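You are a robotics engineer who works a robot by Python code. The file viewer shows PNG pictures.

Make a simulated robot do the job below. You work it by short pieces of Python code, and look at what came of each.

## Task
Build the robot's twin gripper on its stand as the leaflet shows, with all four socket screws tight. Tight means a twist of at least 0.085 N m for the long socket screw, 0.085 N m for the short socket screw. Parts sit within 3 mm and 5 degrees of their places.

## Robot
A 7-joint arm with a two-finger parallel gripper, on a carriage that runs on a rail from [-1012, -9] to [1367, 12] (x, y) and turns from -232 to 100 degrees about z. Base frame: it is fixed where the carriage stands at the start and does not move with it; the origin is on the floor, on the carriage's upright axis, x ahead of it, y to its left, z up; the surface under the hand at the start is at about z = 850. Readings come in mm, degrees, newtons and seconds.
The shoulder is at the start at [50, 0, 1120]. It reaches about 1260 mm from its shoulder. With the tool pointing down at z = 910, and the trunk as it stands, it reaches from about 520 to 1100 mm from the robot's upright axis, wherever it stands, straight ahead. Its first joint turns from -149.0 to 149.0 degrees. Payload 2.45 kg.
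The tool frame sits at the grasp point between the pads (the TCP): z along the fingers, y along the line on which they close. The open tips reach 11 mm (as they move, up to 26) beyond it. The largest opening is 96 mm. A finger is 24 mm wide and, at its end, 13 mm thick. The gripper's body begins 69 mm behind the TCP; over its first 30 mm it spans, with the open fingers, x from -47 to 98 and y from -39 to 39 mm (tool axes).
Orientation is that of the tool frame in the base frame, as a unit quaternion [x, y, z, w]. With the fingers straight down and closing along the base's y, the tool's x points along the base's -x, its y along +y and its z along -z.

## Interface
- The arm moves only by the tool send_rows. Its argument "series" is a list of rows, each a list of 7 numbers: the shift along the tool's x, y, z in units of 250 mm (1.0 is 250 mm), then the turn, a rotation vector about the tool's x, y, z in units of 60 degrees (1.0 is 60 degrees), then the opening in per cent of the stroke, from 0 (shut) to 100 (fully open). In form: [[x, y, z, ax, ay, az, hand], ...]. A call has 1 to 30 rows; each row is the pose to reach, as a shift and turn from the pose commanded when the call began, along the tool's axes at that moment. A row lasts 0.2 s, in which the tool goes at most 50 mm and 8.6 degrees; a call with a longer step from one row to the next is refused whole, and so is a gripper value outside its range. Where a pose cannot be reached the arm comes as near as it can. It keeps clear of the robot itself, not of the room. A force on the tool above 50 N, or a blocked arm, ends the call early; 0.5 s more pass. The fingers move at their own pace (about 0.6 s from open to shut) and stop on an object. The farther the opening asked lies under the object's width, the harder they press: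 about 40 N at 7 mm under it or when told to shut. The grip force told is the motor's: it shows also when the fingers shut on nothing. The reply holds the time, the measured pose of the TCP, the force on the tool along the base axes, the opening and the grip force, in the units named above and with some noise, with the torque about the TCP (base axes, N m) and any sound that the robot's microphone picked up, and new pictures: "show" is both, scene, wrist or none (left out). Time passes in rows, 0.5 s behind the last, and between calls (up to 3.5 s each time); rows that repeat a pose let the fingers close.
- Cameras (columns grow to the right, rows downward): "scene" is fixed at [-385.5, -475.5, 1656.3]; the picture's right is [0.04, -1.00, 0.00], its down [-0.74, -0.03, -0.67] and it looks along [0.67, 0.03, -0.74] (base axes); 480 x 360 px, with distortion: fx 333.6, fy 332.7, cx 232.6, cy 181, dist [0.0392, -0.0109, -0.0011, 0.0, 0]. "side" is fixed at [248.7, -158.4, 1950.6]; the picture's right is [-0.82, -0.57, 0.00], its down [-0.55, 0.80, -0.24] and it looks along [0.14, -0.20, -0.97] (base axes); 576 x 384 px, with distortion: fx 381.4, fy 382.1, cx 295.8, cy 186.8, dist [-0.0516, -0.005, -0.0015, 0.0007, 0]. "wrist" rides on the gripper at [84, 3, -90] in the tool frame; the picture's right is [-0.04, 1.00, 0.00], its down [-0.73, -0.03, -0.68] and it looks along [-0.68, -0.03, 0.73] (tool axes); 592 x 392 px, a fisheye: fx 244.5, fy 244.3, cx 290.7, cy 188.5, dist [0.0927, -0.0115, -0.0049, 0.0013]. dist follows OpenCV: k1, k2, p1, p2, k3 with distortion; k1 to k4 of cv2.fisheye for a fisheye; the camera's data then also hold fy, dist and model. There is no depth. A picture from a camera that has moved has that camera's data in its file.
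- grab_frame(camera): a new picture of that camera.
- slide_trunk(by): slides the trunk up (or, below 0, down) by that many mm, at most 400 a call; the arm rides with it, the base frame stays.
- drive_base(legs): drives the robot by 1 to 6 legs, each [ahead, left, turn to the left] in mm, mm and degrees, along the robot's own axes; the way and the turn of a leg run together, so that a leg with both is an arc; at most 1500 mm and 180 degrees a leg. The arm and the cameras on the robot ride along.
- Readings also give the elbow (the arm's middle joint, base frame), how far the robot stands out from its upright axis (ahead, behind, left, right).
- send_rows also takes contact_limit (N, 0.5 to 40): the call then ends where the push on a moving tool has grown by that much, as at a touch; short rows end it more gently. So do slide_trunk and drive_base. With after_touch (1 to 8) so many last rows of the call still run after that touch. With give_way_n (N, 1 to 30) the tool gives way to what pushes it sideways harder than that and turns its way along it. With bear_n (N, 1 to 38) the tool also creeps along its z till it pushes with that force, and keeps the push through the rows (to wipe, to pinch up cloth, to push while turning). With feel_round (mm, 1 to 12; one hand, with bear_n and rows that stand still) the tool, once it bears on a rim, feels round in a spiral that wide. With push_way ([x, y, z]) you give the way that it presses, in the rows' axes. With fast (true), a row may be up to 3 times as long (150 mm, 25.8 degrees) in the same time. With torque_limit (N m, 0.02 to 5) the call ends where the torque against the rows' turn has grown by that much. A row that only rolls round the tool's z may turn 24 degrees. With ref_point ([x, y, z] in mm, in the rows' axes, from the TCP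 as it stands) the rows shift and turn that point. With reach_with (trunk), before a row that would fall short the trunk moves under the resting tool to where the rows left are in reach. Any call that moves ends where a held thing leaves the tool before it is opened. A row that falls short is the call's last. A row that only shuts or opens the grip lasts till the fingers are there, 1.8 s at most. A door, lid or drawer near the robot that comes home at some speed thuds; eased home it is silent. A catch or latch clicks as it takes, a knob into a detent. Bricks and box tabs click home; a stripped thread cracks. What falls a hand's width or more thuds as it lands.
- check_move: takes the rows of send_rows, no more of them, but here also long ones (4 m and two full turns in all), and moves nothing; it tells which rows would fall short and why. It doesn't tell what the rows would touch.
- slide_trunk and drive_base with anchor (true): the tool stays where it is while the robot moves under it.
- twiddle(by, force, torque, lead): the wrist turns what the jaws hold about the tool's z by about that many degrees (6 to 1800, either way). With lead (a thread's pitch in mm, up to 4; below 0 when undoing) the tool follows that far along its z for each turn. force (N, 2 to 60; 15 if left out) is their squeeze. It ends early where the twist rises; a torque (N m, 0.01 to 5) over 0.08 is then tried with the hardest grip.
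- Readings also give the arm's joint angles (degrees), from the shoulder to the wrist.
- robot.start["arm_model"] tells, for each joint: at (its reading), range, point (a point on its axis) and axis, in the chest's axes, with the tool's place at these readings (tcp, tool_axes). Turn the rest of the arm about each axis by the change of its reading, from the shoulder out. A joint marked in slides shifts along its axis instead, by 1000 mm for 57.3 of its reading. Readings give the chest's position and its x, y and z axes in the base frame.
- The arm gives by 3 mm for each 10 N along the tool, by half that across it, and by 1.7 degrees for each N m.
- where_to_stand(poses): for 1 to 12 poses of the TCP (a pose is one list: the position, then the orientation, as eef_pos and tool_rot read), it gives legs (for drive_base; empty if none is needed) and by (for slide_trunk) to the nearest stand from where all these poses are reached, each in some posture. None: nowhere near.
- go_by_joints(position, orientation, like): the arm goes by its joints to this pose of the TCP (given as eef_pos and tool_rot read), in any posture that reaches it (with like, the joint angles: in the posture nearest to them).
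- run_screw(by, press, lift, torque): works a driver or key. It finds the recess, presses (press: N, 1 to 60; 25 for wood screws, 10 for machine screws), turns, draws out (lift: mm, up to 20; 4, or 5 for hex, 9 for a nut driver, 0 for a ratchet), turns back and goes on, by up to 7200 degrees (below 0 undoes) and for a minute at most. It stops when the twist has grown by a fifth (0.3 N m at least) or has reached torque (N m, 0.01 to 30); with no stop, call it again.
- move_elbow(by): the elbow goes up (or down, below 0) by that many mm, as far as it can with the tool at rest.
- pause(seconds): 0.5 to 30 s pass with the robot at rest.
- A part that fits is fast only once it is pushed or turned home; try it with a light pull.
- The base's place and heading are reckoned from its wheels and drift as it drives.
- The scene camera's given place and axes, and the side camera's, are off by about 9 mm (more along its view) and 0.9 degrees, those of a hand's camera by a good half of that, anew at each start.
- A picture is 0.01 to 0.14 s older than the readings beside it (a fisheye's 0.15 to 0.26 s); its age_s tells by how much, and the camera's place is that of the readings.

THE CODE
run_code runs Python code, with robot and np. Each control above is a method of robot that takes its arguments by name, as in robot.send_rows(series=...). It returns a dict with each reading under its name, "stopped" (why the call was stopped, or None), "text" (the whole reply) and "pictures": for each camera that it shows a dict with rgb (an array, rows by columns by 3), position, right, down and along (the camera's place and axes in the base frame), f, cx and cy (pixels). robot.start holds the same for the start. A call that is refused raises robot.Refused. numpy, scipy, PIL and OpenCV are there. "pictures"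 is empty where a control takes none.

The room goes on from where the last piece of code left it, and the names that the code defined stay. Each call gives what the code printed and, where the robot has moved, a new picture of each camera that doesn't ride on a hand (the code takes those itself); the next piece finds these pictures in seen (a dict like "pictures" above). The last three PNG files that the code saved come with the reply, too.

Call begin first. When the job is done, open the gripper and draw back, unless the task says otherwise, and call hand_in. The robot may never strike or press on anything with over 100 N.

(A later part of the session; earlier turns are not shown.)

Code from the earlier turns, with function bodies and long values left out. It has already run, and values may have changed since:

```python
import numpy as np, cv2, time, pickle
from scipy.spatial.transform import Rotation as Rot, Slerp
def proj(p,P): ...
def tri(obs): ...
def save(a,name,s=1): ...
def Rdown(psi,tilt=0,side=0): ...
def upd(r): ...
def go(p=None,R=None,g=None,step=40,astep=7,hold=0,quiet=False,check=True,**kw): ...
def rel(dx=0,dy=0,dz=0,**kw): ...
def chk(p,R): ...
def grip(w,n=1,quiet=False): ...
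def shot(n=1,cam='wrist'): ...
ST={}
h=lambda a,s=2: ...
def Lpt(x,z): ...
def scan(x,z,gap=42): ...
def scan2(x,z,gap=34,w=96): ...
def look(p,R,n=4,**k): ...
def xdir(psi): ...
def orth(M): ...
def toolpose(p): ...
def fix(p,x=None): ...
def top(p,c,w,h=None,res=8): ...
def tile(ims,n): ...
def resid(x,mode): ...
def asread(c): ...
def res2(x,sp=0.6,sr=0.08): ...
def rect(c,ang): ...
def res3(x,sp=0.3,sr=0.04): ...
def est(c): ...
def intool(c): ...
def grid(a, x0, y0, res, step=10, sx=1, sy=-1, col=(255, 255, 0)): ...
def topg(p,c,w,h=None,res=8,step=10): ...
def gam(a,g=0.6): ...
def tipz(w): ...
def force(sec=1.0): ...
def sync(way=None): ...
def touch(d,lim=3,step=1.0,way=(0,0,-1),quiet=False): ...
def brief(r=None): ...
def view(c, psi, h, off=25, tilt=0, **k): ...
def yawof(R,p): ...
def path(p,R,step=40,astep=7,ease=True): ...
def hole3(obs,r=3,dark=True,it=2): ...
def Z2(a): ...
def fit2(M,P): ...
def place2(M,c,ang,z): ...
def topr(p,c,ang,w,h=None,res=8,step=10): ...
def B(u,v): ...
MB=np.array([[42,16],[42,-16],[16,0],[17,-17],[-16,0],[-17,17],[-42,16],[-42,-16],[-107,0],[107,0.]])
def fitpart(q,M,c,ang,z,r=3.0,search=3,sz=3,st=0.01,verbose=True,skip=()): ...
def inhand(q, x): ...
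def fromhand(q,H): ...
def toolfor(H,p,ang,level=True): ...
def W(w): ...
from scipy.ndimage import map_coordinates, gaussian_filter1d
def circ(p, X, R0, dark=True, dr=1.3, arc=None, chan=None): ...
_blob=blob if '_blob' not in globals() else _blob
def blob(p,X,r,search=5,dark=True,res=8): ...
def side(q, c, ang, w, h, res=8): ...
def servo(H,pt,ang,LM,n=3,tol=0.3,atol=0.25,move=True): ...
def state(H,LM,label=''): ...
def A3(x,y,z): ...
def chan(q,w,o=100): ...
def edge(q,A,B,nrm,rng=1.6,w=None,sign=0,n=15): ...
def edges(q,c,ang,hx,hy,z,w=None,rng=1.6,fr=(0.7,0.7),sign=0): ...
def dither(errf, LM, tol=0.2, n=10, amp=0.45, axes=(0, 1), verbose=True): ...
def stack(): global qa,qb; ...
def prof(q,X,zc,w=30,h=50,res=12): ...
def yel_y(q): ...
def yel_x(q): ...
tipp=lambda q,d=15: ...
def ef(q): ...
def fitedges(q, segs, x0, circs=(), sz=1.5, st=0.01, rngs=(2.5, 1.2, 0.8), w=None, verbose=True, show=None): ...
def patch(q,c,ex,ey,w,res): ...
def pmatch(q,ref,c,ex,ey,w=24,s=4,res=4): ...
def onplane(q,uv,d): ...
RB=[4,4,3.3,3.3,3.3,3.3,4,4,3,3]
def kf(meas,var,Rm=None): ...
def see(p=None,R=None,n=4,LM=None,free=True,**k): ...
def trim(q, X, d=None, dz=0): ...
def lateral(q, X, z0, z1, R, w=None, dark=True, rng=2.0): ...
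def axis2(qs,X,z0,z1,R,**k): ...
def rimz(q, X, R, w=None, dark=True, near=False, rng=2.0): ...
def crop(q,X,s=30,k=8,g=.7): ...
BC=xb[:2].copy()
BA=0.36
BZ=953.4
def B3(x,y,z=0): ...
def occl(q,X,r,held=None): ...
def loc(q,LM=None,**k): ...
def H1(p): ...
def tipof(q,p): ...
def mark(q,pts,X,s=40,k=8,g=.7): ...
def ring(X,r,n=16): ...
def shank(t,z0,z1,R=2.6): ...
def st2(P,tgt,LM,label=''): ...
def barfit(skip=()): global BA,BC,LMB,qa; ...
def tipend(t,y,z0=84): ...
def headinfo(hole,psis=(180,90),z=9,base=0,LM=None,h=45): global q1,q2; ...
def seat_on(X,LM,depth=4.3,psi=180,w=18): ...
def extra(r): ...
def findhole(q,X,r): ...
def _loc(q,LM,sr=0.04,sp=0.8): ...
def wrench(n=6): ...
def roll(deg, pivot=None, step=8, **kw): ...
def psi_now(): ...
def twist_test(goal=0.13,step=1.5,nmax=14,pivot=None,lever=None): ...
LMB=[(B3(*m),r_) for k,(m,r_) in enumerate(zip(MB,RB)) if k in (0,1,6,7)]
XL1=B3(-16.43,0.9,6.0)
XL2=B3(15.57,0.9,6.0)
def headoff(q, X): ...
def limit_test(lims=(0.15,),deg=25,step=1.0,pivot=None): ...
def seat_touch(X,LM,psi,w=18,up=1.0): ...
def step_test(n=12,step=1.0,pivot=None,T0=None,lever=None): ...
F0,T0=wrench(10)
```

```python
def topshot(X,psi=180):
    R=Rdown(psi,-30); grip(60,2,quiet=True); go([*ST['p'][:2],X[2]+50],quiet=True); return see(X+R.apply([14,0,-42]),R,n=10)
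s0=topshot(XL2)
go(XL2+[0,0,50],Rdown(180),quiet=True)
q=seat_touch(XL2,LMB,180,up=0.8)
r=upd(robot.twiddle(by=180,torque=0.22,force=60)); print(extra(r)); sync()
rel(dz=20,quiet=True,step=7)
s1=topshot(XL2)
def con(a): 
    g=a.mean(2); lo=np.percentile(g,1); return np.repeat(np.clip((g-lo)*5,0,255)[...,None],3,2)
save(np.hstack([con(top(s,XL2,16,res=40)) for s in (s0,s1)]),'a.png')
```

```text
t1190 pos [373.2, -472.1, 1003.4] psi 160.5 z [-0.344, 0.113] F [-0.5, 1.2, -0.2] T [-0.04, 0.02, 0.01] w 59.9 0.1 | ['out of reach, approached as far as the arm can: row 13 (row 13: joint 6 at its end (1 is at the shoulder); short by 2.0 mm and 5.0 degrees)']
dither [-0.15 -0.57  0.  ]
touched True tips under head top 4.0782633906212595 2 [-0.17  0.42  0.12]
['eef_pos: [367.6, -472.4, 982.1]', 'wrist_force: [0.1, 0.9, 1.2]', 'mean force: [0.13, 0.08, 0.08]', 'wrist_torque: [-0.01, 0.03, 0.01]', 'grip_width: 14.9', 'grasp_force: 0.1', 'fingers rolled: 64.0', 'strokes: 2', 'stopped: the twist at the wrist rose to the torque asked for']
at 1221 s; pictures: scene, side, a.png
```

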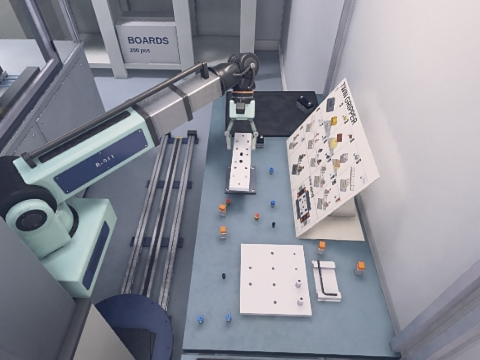

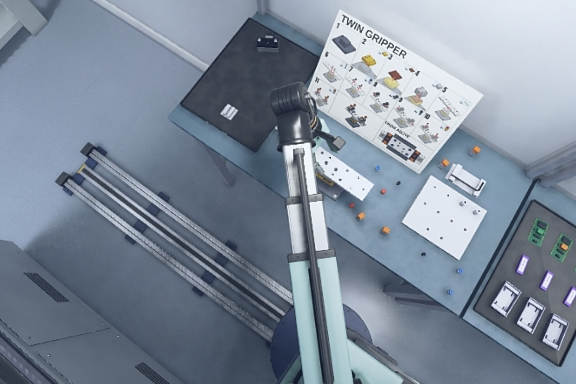

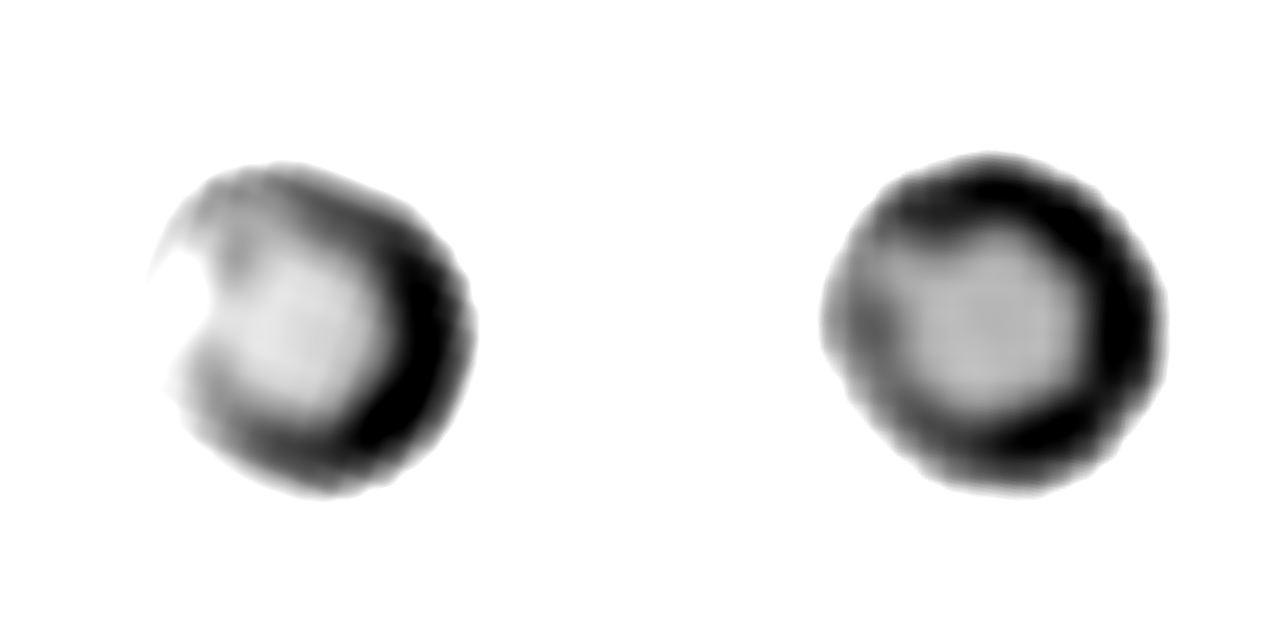

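```python
def hexang(q,X):
    Y,R,e=circ(q,X,4.6,dr=1.5); th=np.radians(np.arange(0,360,5)); rs=np.arange(2.0,3.2,0.1)
    P=Y+np.stack([np.outer(np.cos(th),rs),np.outer(np.sin(th),rs),np.zeros((len(th),len(rs)))],-1); uv=proj(q,P.reshape(-1,3))
    v=map_coordinates(q['rgb'].mean(2),[uv[:,1],uv[:,0]],order=3).reshape(len(th),-1).mean(1); c=(v*np.exp(6j*th)).mean()
    return round(np.degrees(np.angle(c))/6,1),round(abs(c),2)
print(hexang(s0,XL2),hexang(s1,XL2))
def tighten(X,tq=0.22):
    go(X+[0,0,50],Rdown(180),quiet=True); q=seat_touch(X,LMB,180,up=0.8)
    r=upd(robot.twiddle(by=180,torque=tq,force=60)); print(extra(r)[-3:]); sync(); rel(dz=20,quiet=True,step=7)
    s=topshot(X); print('hex',hexang(s,X)); return s
a0=topshot(XL1); print(hexang(a0,XL1)); a1=tighten(XL1); a2=tighten(XL1); s2=tighten(XL2)
save(tile([con(top(s,X,16,res=25)) for s,X in ((a0,XL1),(a1,XL1),(a2,XL1),(s0,XL2),(s1,XL2),(s2,XL2))],3),'a.png')
```

```text
(np.float64(-14.4), np.float64(1.17)) (np.float64(25.1), np.float64(1.23))
(np.float64(-27.1), np.float64(1.56))
dither [-0.26 -1.05  0.  ]
dither [0.69 1.01 0.  ]
dither [-0.29  0.01  0.  ]
touched True tips under head top 3.9623762705404033 2 [ 0.1   0.08 -0.12]
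['fingers rolled: 55.0', 'strokes: 2', 'stopped: the twist at the wrist rose to the torque asked for']
hex (np.float64(17.5), np.float64(0.74))
dither [1.12 0.2  0.  ]
dither [0.05 0.19 0.  ]
touched True tips under head top 4.989633880565634 2 [-0.14  0.05  0.22]
['grasp_force: 0.0', 'fingers rolled: 180.0', 'strokes: 2']
t1287 pos [341.3, -471.2, 1002.4] psi 107.1 z [-0.077, 0.291] F [-0.4, -0.3, -0.4] T [0.01, 0.01, 0.0] w 60.4 0.0 | ['out of reach, approached as far as the arm can: row 20 (row 20: joint 6 at its end (1 is at the shoulder); short by 2.0 mm and 3.0 degrees)']
hex (np.float64(-24.0), np.float64(0.14))
dither [0.82 1.17 0.  ]
dither [-0.1  -1.04  0.  ]
dither [-0.13 -0.01  0.  ]
touched True tips under head top 3.3836891857600904 2 [ 0.04  0.19 -0.02]
['fingers rolled: 79.0', 'strokes: 2', 'stopped: the twist at the wrist rose to the torque asked for']
hex (np.float64(-3.5), np.float64(1.12))
at 1326 s; pictures: scene, side, a.png
```

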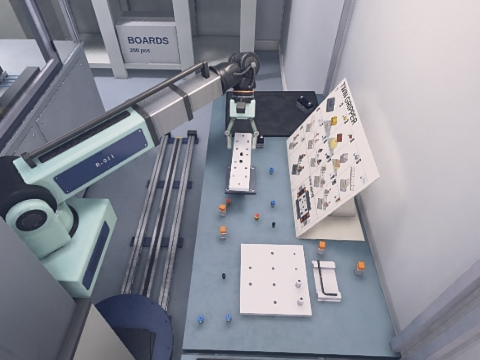

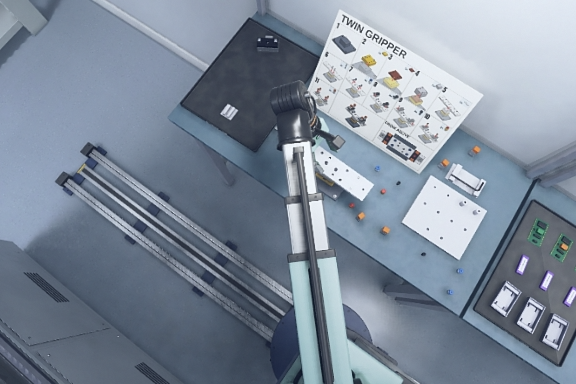

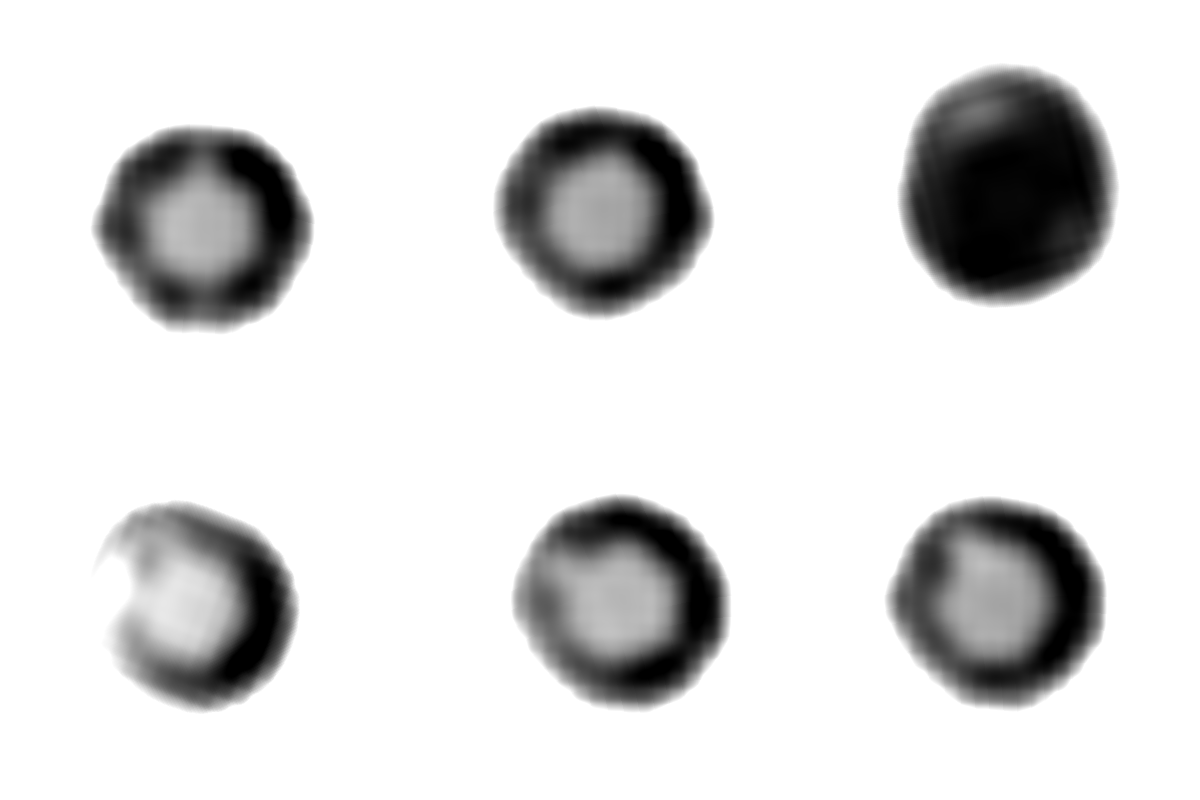

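```python
KNOWN=('time','eef_pos','tool_rot','wrist_force','wrist_torque','grip_width','grasp_force','joint angles','elbow','trunk travel','robot x','stands out','chest','joints allow','mean force','stopped','fingers rolled','strokes','out of reach')
def upd(r):
    ST['r']=r; ST['mp']=np.array(r['eef_pos']); ST['mR']=Rot.from_quat(r['tool_rot'])
    for l in r['text'].split('\n'):
        if not l.startswith(KNOWN): print('  >>',l)
    return r
go(XL1+[0,0,50],Rdown(180),quiet=True); s=topshot(XL1); print(hexang(s,XL1))
go(XL1+[0,0,50],Rdown(180),quiet=True); q=seat_touch(XL1,LMB,180,up=0.6)
F0,T0=wrench(8); grip(0,3)
for k in range(4): step_test(12,1.5,T0=T0)
grip(18,3,quiet=True); rel(dz=20,quiet=True,step=7); go(XL1+[0,0,50],Rdown(180),quiet=True); s_=topshot(XL1); print(hexang(s_,XL1))
save(tile([con(top(z,XL1,16,res=25)) for z in (s,s_)],2),'a.png')
```

```text
(np.float64(-15.4), np.float64(0.78))
dither [-0.65 -0.73  0.  ]
dither [0.28 0.31 0.  ]
touched True tips under head top 5.104650255833235 2 [-0.15  0.16  0.14]
t1349 pos [334.8, -471.4, 980.1] psi 178.7 z [0.002, -0.004] F [0.0, -1.5, 1.4] T [-0.02, 0.0, 0.0] w 9.5 39.5 | ['mean force: [-0.05, -0.78, 0.44]']
Tz [-0.02 -0.05 -0.02 -0.04  0.04  0.02  0.04  0.11  0.15  0.08  0.16  0.16] mean of later 0.082 w 8.5 9.0 F [-0.84 -1.69 -0.72] psi 161
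Tz [0.16 0.22 0.24 0.24 0.26 0.28 0.2  0.22 0.22 0.22 0.22 0.2 ] mean of later 0.228 w 9.0 9.6 F [-1.18 -3.46  0.64] psi 143
Tz [0.16 0.16 0.16 0.12 0.12 0.12 0.12 0.11 0.06 0.04 0.06 0.04] mean of later 0.089 w 10.0 10.0 F [-1.04 -2.62  1.33] psi 125
Tz [ 0.03  0.04  0.03  0.   -0.04  0.02  0.   -0.04 -0.05 -0.04 -0.    0.02] mean of later -0.012 w 9.6 8.8 F [-1.58 -1.73 -0.86] psi 107
(np.float64(-17.4), np.float64(0.89))
at 1386 s; pictures: scene, side, a.png
```

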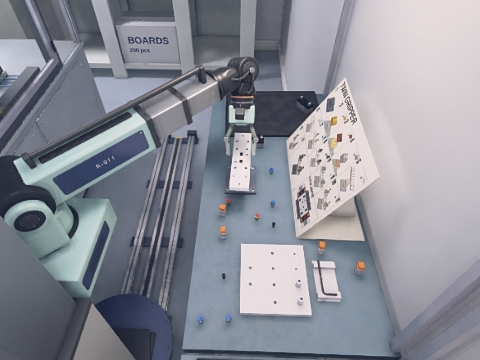

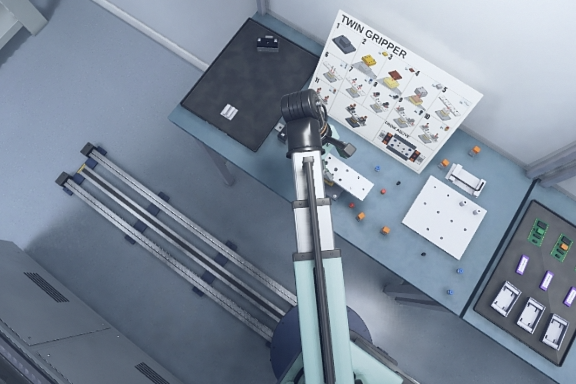

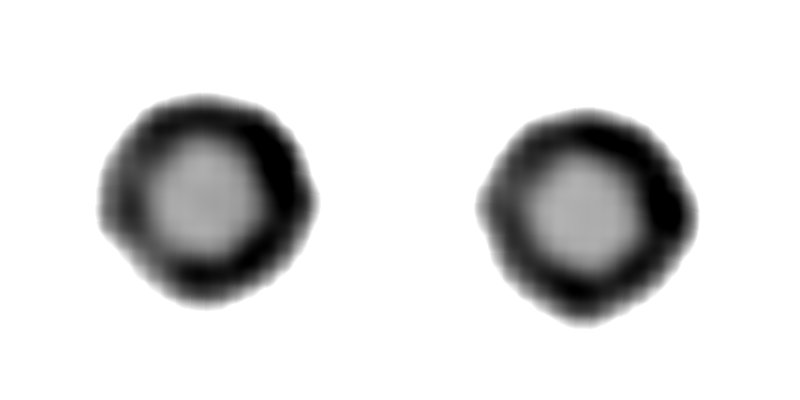

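```python
go(XL2+[0,0,50],Rdown(180),quiet=True); q=seat_touch(XL2,LMB,180,up=0.5)
F0,T0=wrench(8); grip(0,3)
for k in range(5):
    m=step_test(10,1.5,T0=T0)
    if m>0.15: break
grip(18,3,quiet=True); rel(dz=20,quiet=True,step=7); go(XL2+[0,0,50],Rdown(180),quiet=True); s_=topshot(XL2); print(hexang(s_,XL2))
go(XL2+[0,0,60],Rdown(180),quiet=True)
barfit(skip=(2,3,4,5))
```

```text
dither [-0.62 -0.28  0.  ]
touched True tips under head top 4.797312480329651 2 [0.16 0.03 0.51]
t1402 pos [368.1, -472.4, 979.7] psi 178.6 z [0.0, 0.002] F [-1.1, -2.3, 2.0] T [-0.03, -0.01, 0.03] w 8.8 39.4 | ['mean force: [-0.1, -1.31, 0.85]']
Tz [0.24 0.24 0.25 0.24 0.24 0.22 0.23 0.22 0.21 0.16] mean of later 0.215 w 8.8 9.5 F [ 0.18 -1.81  0.16] psi 164
(np.float64(0.1), np.float64(1.27))
part [ 351.79 -472.3   953.18   -1.99    0.02   -0.09] n 4 rms px 0.04
bar moved [-0.08  0.09] -0.6792211848423735 yellow x -0.050000000000000044
at 1424 s; pictures: scene, side
```

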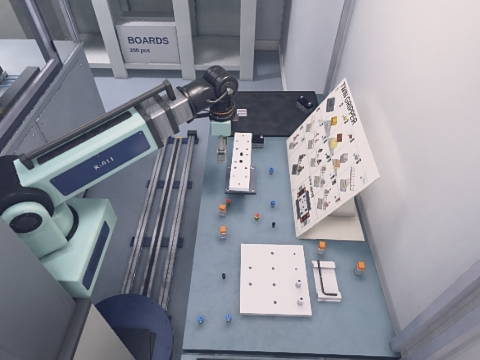

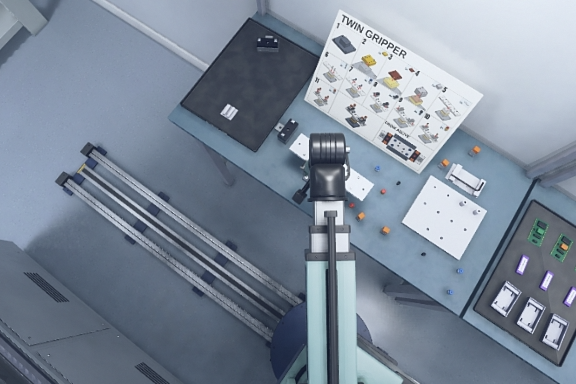

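```python
go([250,-500,1020],Rdown(150),quiet=True,g=100)
go([200,-560,990],Rdown(180),quiet=True)
R=Rdown(180,32); Xb=np.array([244.4,-572.3,863])
print(chk([228,-560,905],R))
lo=see([228,-560,908],R,n=8,step=15)
rel(dz=70,quiet=True); go(R=Rdown(180),quiet=True)
save(lo['rgb'],'a.png',2)
save(np.hstack([prof(lo,X,865,30,45,14) for X in (np.array([244.4,-572.3,863]),np.array([193.9,-523.2,863]),np.array([386,-574,863]))]),'b.png')
```

```text
every row is in reach
at 1435 s; pictures: scene, side, a.png, b.png
```

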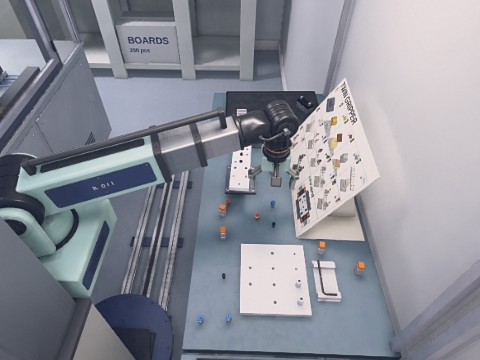

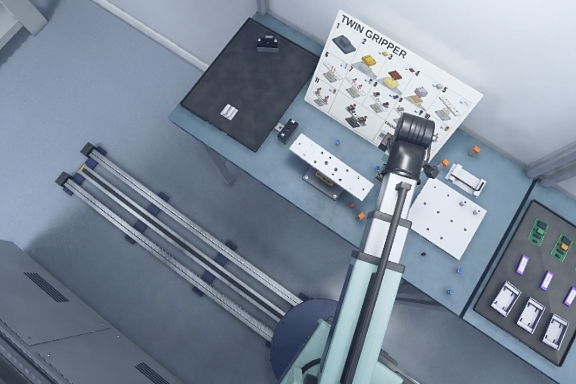

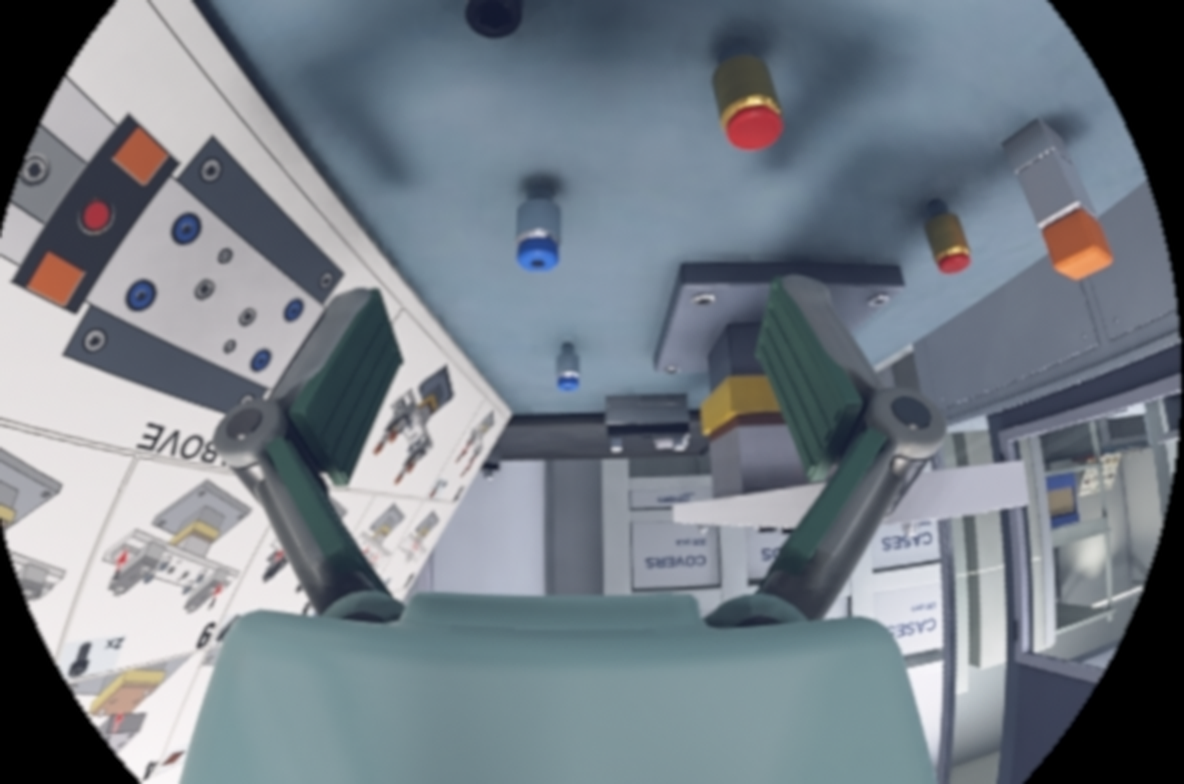

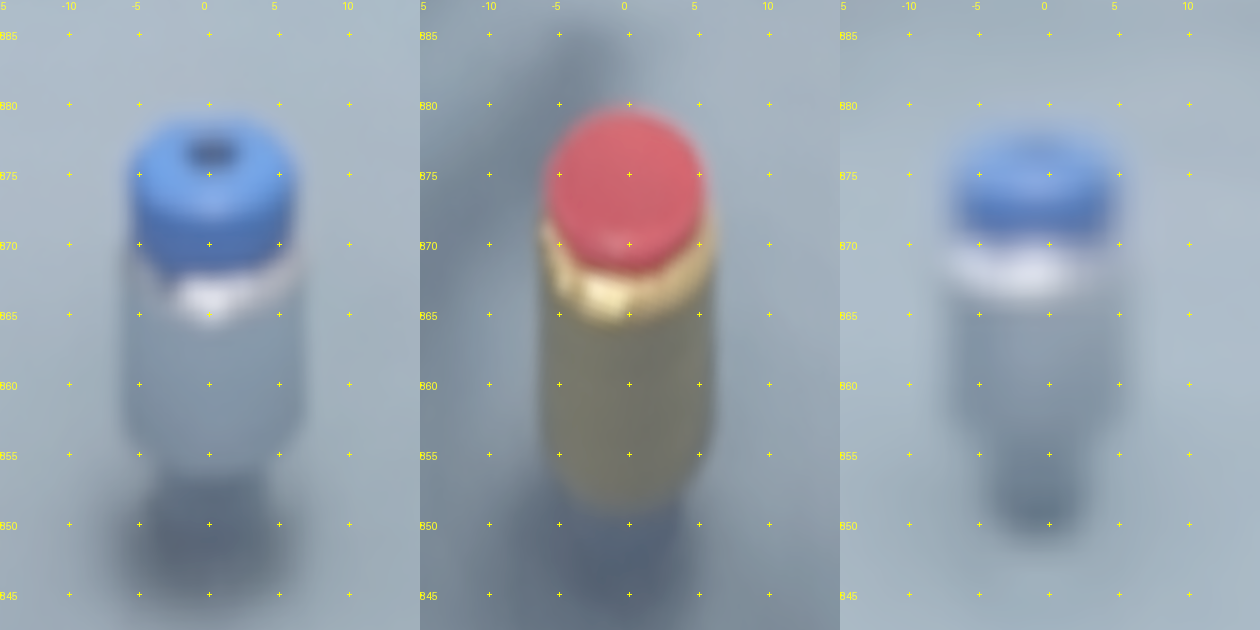

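```python
lib21=r'''
def bluetop(q,X):
    c=chan(q,[-1,0,1]); Y,uv,g=_blob(c,X,4.5,search=8,dark=False)
    Y2,uv,g=_blob(chan(q,[0,0.3,1],0),Y+np.r_[(Y[:2]-q['position'][:2])/np.linalg.norm(Y[:2]-q['position'][:2])*1.2,0],1.8,search=2.5); return Y2,uv
def redtop(q,X):
    c=chan(q,[1,-1,0]); Y,uv,g=_blob(c,X,4.5,search=8,dark=False)
    n,o,wd=lateral(c,Y,X[2]-1.2,X[2]-.2,5.5,dark=False); Y[:2]+=n*o
    d=Y[:2]-q['position'][:2]; L=np.linalg.norm(d); z=rimz(c,Y,wd/2,dark=False); Y[:2]+=d/L*(z-X[2])*L/(q['position'][2]-X[2])
    return Y,proj(q,Y)[0]
def blacktop(q,X):
    Y,uv,g=_blob(q,X,4.0,search=8); d=Y[:2]-q['position'][:2]; Y[:2]+=d/np.linalg.norm(d)*1.5
    for it in range(2):
        n,o,wd=lateral(q,Y,X[2]-3.5,X[2]-.5,4.7); Y[:2]+=n*o
        d=Y[:2]-q['position'][:2]; L=np.linalg.norm(d); z=rimz(q,Y,4.7); Y[:2]+=d/L*(z-X[2])*L/(q['position'][2]-X[2])
    return Y,proj(q,Y)[0]
def approach(X,find,psi,ztip,wopen,psi2=None,h=50):
    X=np.array(X,float); grip(max(wopen,36),1,quiet=True); obs=[]
    for ps in ([psi2] if psi2 is not None else [])+[psi]:
        if not obs: see([X[0],X[1],max(X[2]+h+25,ST['p'][2]-60)],Rdown(ps))
        q=see([X[0],X[1],X[2]+h],Rdown(ps)); Y,uv=find(q,X); obs.append((q,uv)); print('seen',Y); X=Y
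    if psi2 is not None: print('two views',tri(obs))
    grip(wopen,2,quiet=True); trim(q,X); q=see(ST['p']-[0,0,h-31]); X,uv=find(q,X); print('off',q['Rt'].T@(X-q['tp'])); trim(q,X)
    hit=touch(q['tp'][2]-(ztip+25.8),2.0,1.5,quiet=True); q=see(); X,uv=find(q,X); HD=q['Rt'].T@(X-q['tp']); print('hit',hit,'top in tool',HD,X)
    return q,X,HD,hit
def ontool(q,find,HD):
    X,uv=find(q,q['tp']+q['Rt']@HD); return q['Rt'].T@(X-q['tp'])
'''
open('lib21.py','w').write(lib21); exec(lib21)
q,X,HD,hit=approach([244.4,-572.3,876.3],bluetop,180,862,24,psi2=90)
save(mark(q,np.vstack([ring(X,5.7),[X]]),X,45),'a.png')
```

```text
seen [ 243.81 -572.37  876.3 ]
seen [ 244.44 -572.14  876.3 ]
two views (array([ 243.92, -572.03,  877.14]), [[0.1, 0.1], [0.1, -0.1]])
off [ 1.82 -1.73 31.33]
hit False top in tool [-0.56  2.38 11.65] [ 243.71 -572.07  876.3 ]
at 1451 s; pictures: scene, side, a.png
```

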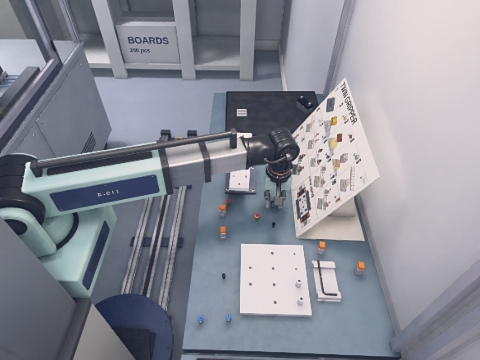

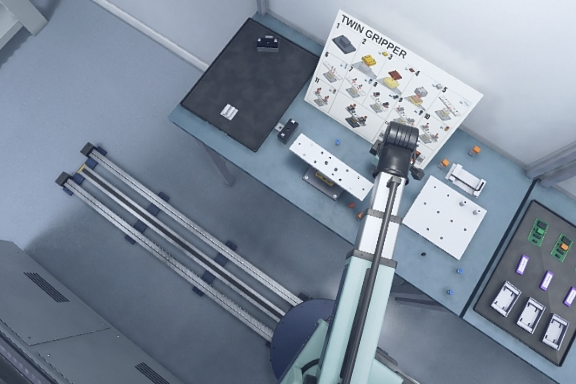

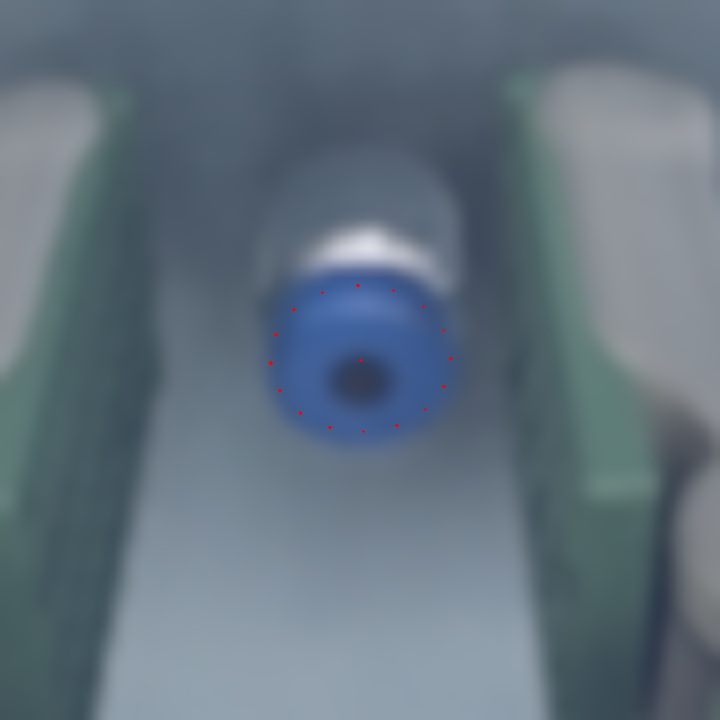

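```python
def bluetop(q,X):
    c=chan(q,[-1,0,1]); Y,uv,g=_blob(c,X,4.5,search=8,dark=False); d=np.r_[(Y[:2]-q['position'][:2])/np.linalg.norm(Y[:2]-q['position'][:2]),0]
    b=chan(q,[0,0,1],0); Y2,uv,g=_blob(b,Y+d*2.5,1.6,search=3.0)
    Y3,R,e=circ(b,Y2,2.0,dr=0.8)
    if np.linalg.norm(Y3-Y2)<0.8: Y2=Y3
    return Y2,proj(q,Y2)[0]
print(np.degrees((ST['R'].inv()*ST['mR']).as_rotvec()),ST['p'],ST['mp'],q['tp'])
X,uv=bluetop(q,X); print(X,q['Rt'].T@(X-q['tp'])); a=mark(q,np.vstack([ring(X,5.7),[X]]),X,45)
for i in range(4):
    e=trim(q,X); q=see(); X,uv=bluetop(q,X); o=q['Rt'].T@(X-q['tp']); print(e,o,ST['p'],ST['mp'])
    if np.abs(o[:2]).max()<0.6: break
save(np.hstack([a,mark(q,np.vstack([ring(X,5.7),[X]]),X,45)]),'a.png')
```

```text
[-0.15 -0.2  -0.11] [ 243.   -574.12  887.82] [ 242.4 -575.2  888.3] [ 243.14 -574.5   887.94]
[ 245.33 -572.14  876.3 ] [-2.18  2.31 11.65]
[2.18 2.32] [-1.03  0.22 11.35] [ 244.96 -572.21  887.74] [ 244.  -573.8  887.4]
[1.03 0.22] [ 0.74  0.22 11.3 ] [ 245.99 -571.99  887.74] [ 245.5 -572.9  887.3]
[-0.74  0.22] [-0.33 -0.72 11.3 ] [ 245.25 -571.77  887.74] [ 244.3 -572.7  887.6]
[ 0.33 -0.72] [-0.64 -0.01 11.21] [ 245.58 -572.49  887.74] [ 243.7 -572.3  887.5]
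at 1456 s; pictures: scene, side, a.png
```

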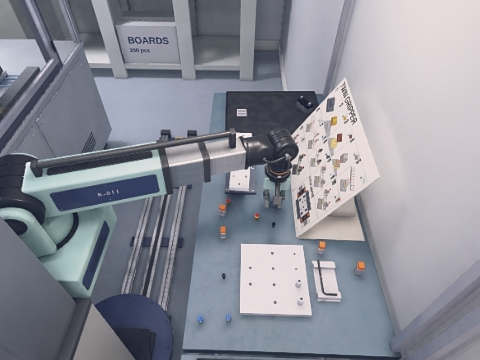

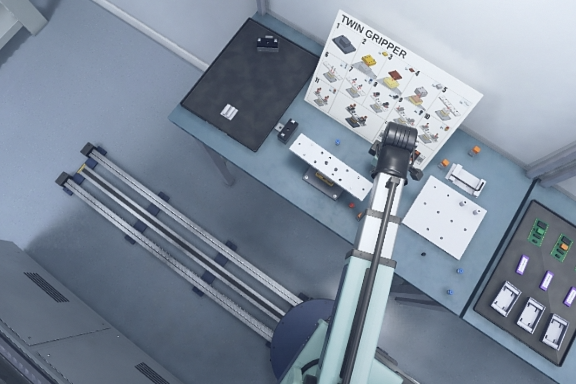

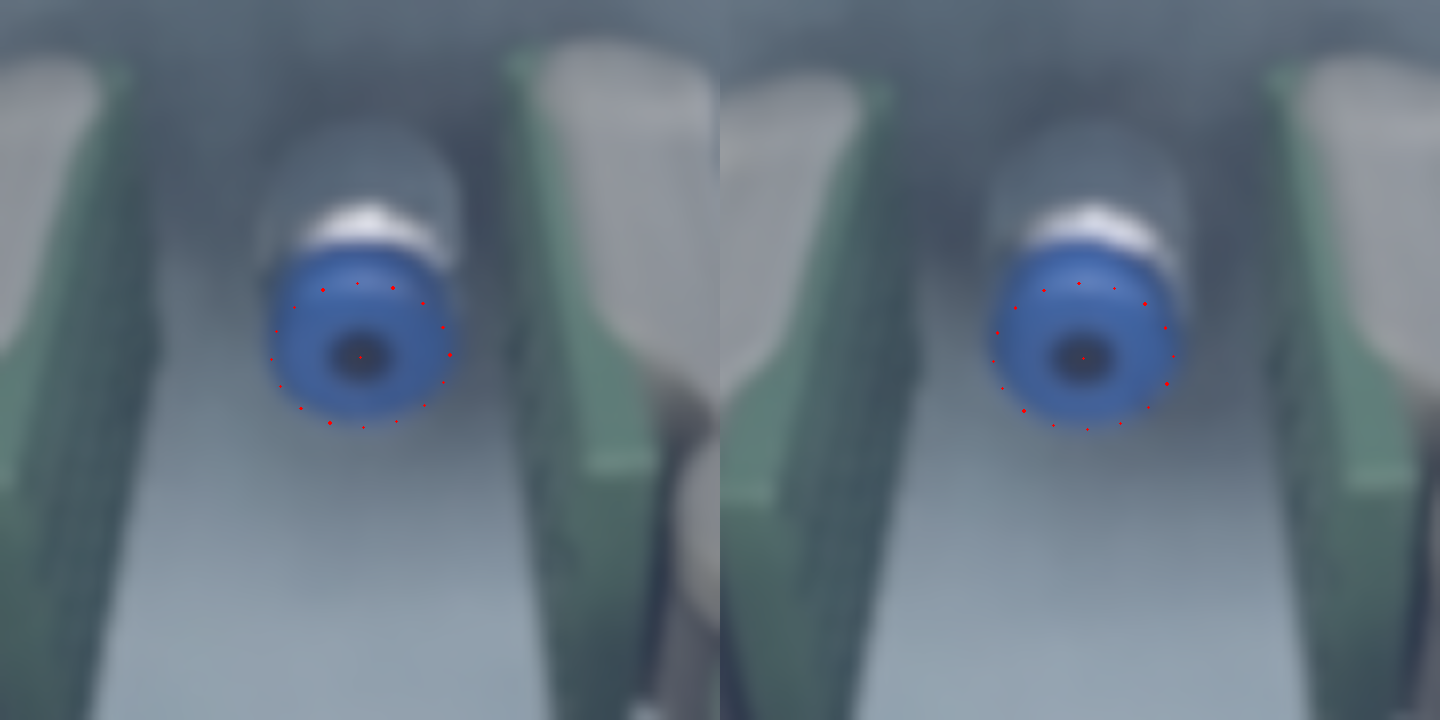

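```python
HD=o.copy(); grip(7,4); rel(dz=5,step=2,quiet=True); rel(dz=30,step=10,quiet=True); q=see(); HD=ontool(q,bluetop,HD); print(HD,ST['r']['grip_width'])
a=crop(q,tipof(q,HD),45)
def barLM(ks): return [(B3(*MB[k]),RB[k]) for k in ks]
def barfit2(q,ks,upd_=True):
    global BC,BA
    ks=[k for k in ks if not occl(q,B3(*MB[k]),RB[k],ST.get('held'))]
    xb=fitpart(q,MB[ks],BC,BA,BZ,r=[RB[k] for k in ks],sz=.5); return xb
ST['held']=([-8,-8,10],[8,8,39])
go([245,-560,1030],quiet=True,step=25); hole=B3(-42,-16); LMB=barLM((0,1,6,7,8,9))
TIP=HD+[0,0,26]; Rs=Rdown(180+BA)
go(hole+[0,0,35]-Rs.apply(TIP),Rs,quiet=True,step=25); q=see(LM=LMB); print(q['fit'])
q=see(hole+[0,0,12]-Rs.apply(TIP),Rs,LM=LMB); print(q['fit'],tipof(q,TIP)-hole)
save(q['rgb'],'a.png',2); save(np.hstack([a,mark(q,np.vstack([ring(hole,4),ring(tipof(q,TIP),3.5)]),hole,45)]),'b.png')
```

```text
t1457 pos [243.7, -572.3, 887.6] psi -179.9 z [0.004, 0.004] F [-0.3, 0.0, 0.1] T [-0.01, 0.0, -0.01] w 13.0 24.3 | ['mean force: [-0.05, -0.01, 0.39]']
[-0.6  -0.16 11.21] 13.0
(2, array([-0.24,  0.32,  0.32,  0.  ,  0.  ,  0.  ]), np.float64(0.017763584077951537))
(2, array([-0.27,  0.04,  0.99,  0.  ,  0.  , -0.  ]), np.float64(0.013303416258998719)) [-0.46  0.01 13.25]
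at 1466 s; pictures: scene, side, a.png, b.png
```

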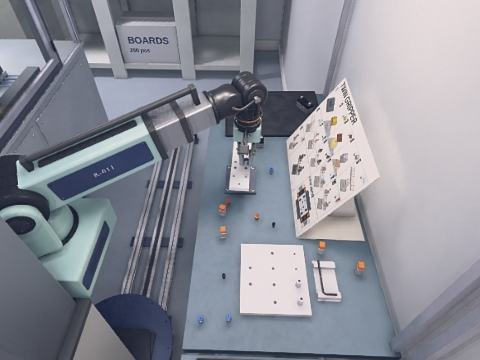

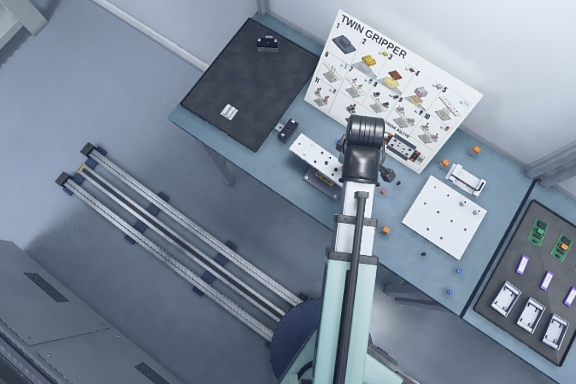

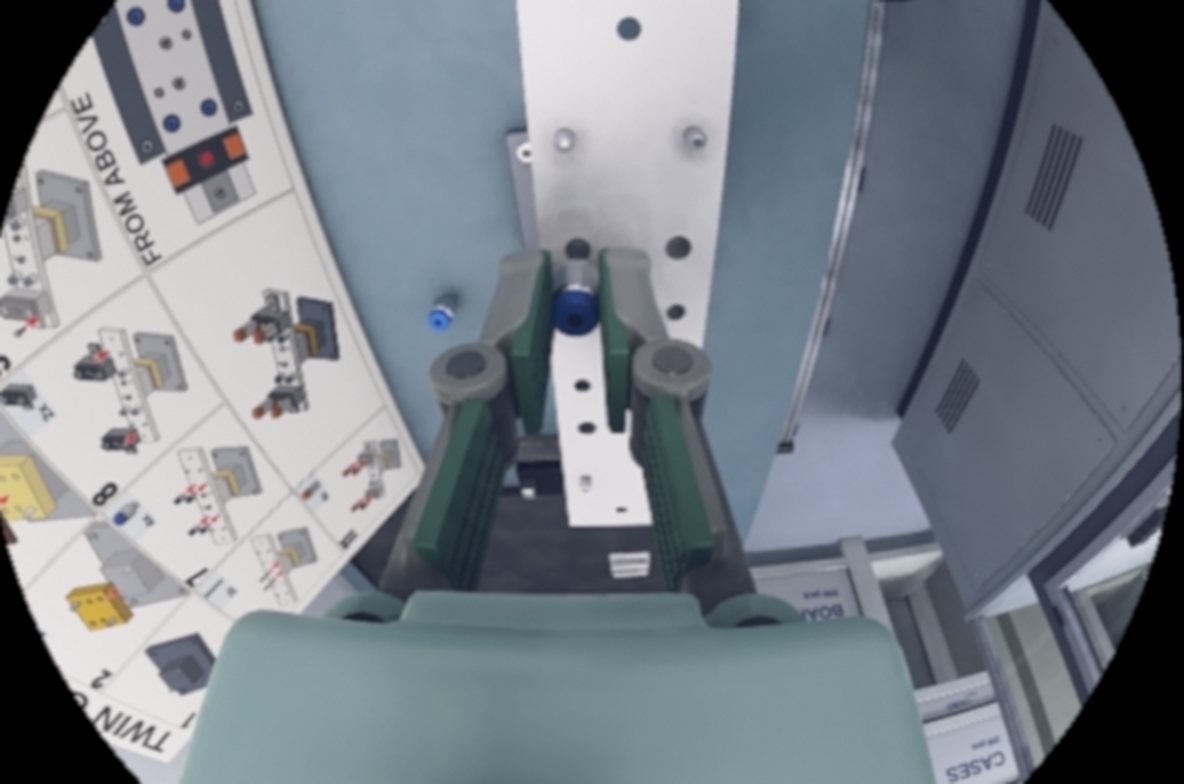

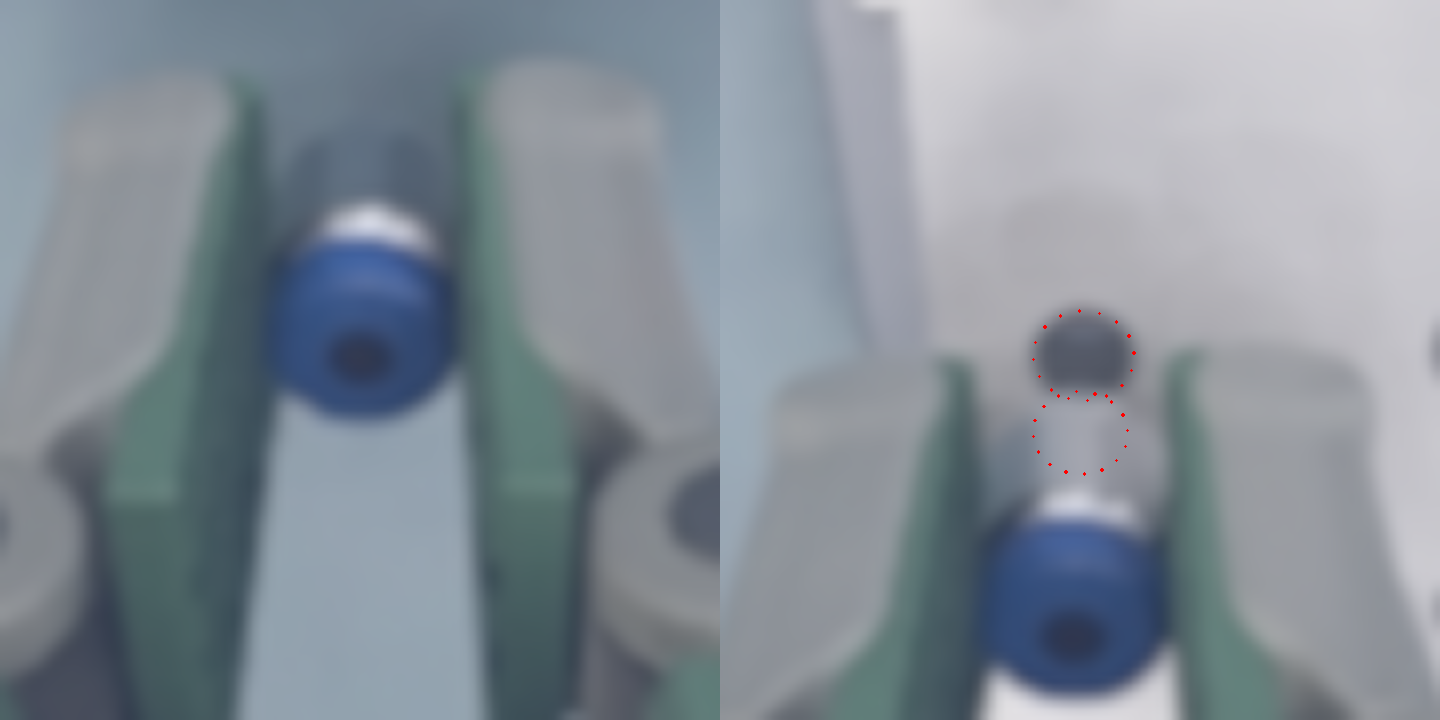

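```python
rel(dz=-10,quiet=True,step=5)
q=dither(lambda q:hole+[0,0,2.5]-tipof(q,TIP),LMB,tol=0.45,n=6)
hit=touch(tipof(q,TIP)[2]-hole[2]+9,2.5,0.6); q=st2(TIP,hole,LMB)
save(crop(q,hole,60,7),'a.png')
```

```text
dither [-0.4  -1.05  0.67]
dither [0.28 0.71 1.5 ]
dither [0.25 0.7  1.56]
dither [0.24 0.69 1.55]
dither [ 0.35 -0.29  0.43]
t1474 pos [308.7, -486.8, 988.2] psi 177.8 z [0.0, 0.0] F [0.5, -0.2, -1.6] T [-0.02, -0.02, -0.02] w 13.0 24.2 | ["stopped in row 9: the force on the tool changed by as much as was asked; the commanded pose now lies on the row's line, as far along as the tool got"]
 point-target [-0.02  0.4  -1.41] F [ 0.79 -0.78 -0.29] T [0.0, -0.03, 0.01] w 13.0 fit (2, np.float64(0.01))
at 1475 s; pictures: scene, side, a.png
```

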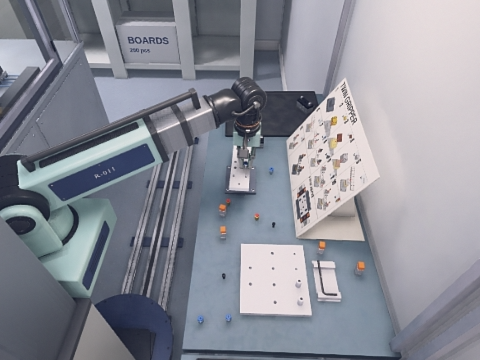

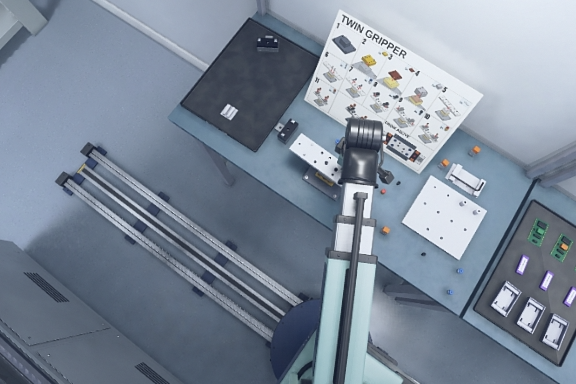

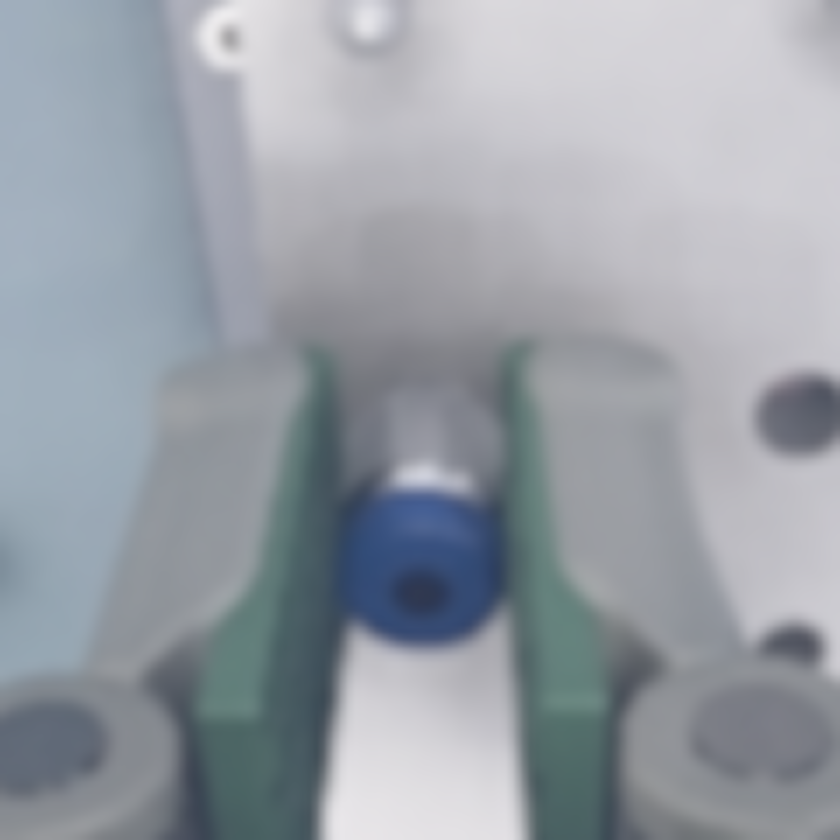

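```python
rel(dx=0.6,dy=-0.5,quiet=True,hold=1); q=st2(TIP,hole,LMB)
for i in range(4):
    rel(dz=-0.8,quiet=True,hold=1); q=st2(TIP,hole,LMB); print('   in hand',ontool(q,bluetop,HD))
    if np.linalg.norm(ST['r']['mean force'])>4.5: break
```

```text
point-target [ 1.19  0.57 -1.81] F [-0.27 -0.42  0.31] T [0.0, 0.03, -0.01] w 13.0 fit (1, np.float64(0.0))
 point-target [ 1.12  0.41 -2.72] F [-0.07 -0.39  0.16] T [-0.05, -0.02, 0.0] w 13.0 fit (1, np.float64(0.0))
   in hand [-0.59 -0.14 11.21]
 point-target [ 0.91  0.3  -3.33] F [-0.18 -0.13 -0.11] T [0.0, -0.02, 0.02] w 13.0 fit (2, np.float64(0.02))
   in hand [-0.53 -0.12 11.21]
 point-target [ 0.8   0.34 -4.38] F [-0.42 -2.71  0.63] T [-0.1, -0.01, 0.03] w 13.0 fit (2, np.float64(0.06))
   in hand [-0.55 -0.1  11.21]
 point-target [ 0.81  0.28 -5.42] F [-0.18 -0.82  0.27] T [-0.03, -0.01, 0.01] w 13.0 fit (2, np.float64(0.05))
   in hand [-0.54 -0.1  11.21]
at 1484 s; pictures: scene, side
```

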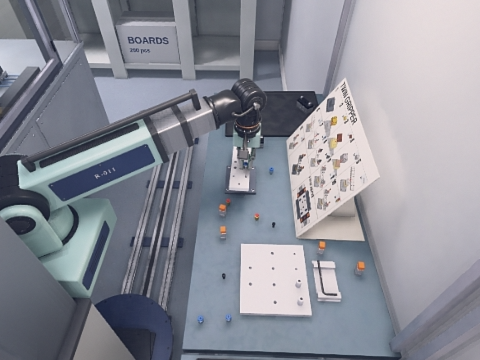

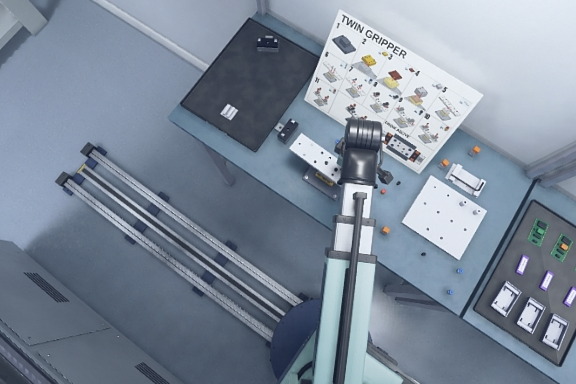

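```python
for i in range(5):
    rel(dz=-0.8,quiet=True,hold=1); q=st2(TIP,hole,LMB)
    if ST['r']['mean force'][2]>3.5: break
print('   in hand',ontool(q,bluetop,HD))
```

```text
point-target [-0.    0.24 -5.47] F [ 0.66 -0.18 -0.29] T [0.01, -0.06, -0.02] w 13.0 fit (2, np.float64(0.05))
 point-target [ 0.06  0.28 -6.63] F [ 0.16  0.32 -0.07] T [-0.04, -0.03, 0.0] w 13.0 fit (2, np.float64(0.0))
 point-target [ 0.06  0.25 -7.56] F [0.21 0.21 0.31] T [-0.02, 0.01, 0.0] w 13.0 fit (2, np.float64(0.08))
 point-target [ 0.07  0.25 -7.59] F [ 0.22 -0.07  2.85] T [-0.02, -0.02, -0.02] w 13.0 fit (2, np.float64(0.08))
  >> heard: snap
 point-target [ 0.45 -0.2  -7.54] F [ 1.79 -1.03  5.54] T [0.0, -0.12, -0.02] w 13.0 fit (2, np.float64(0.11))
   in hand [-0.58 -0.13 11.21]
at 1493 s; pictures: scene, side
```

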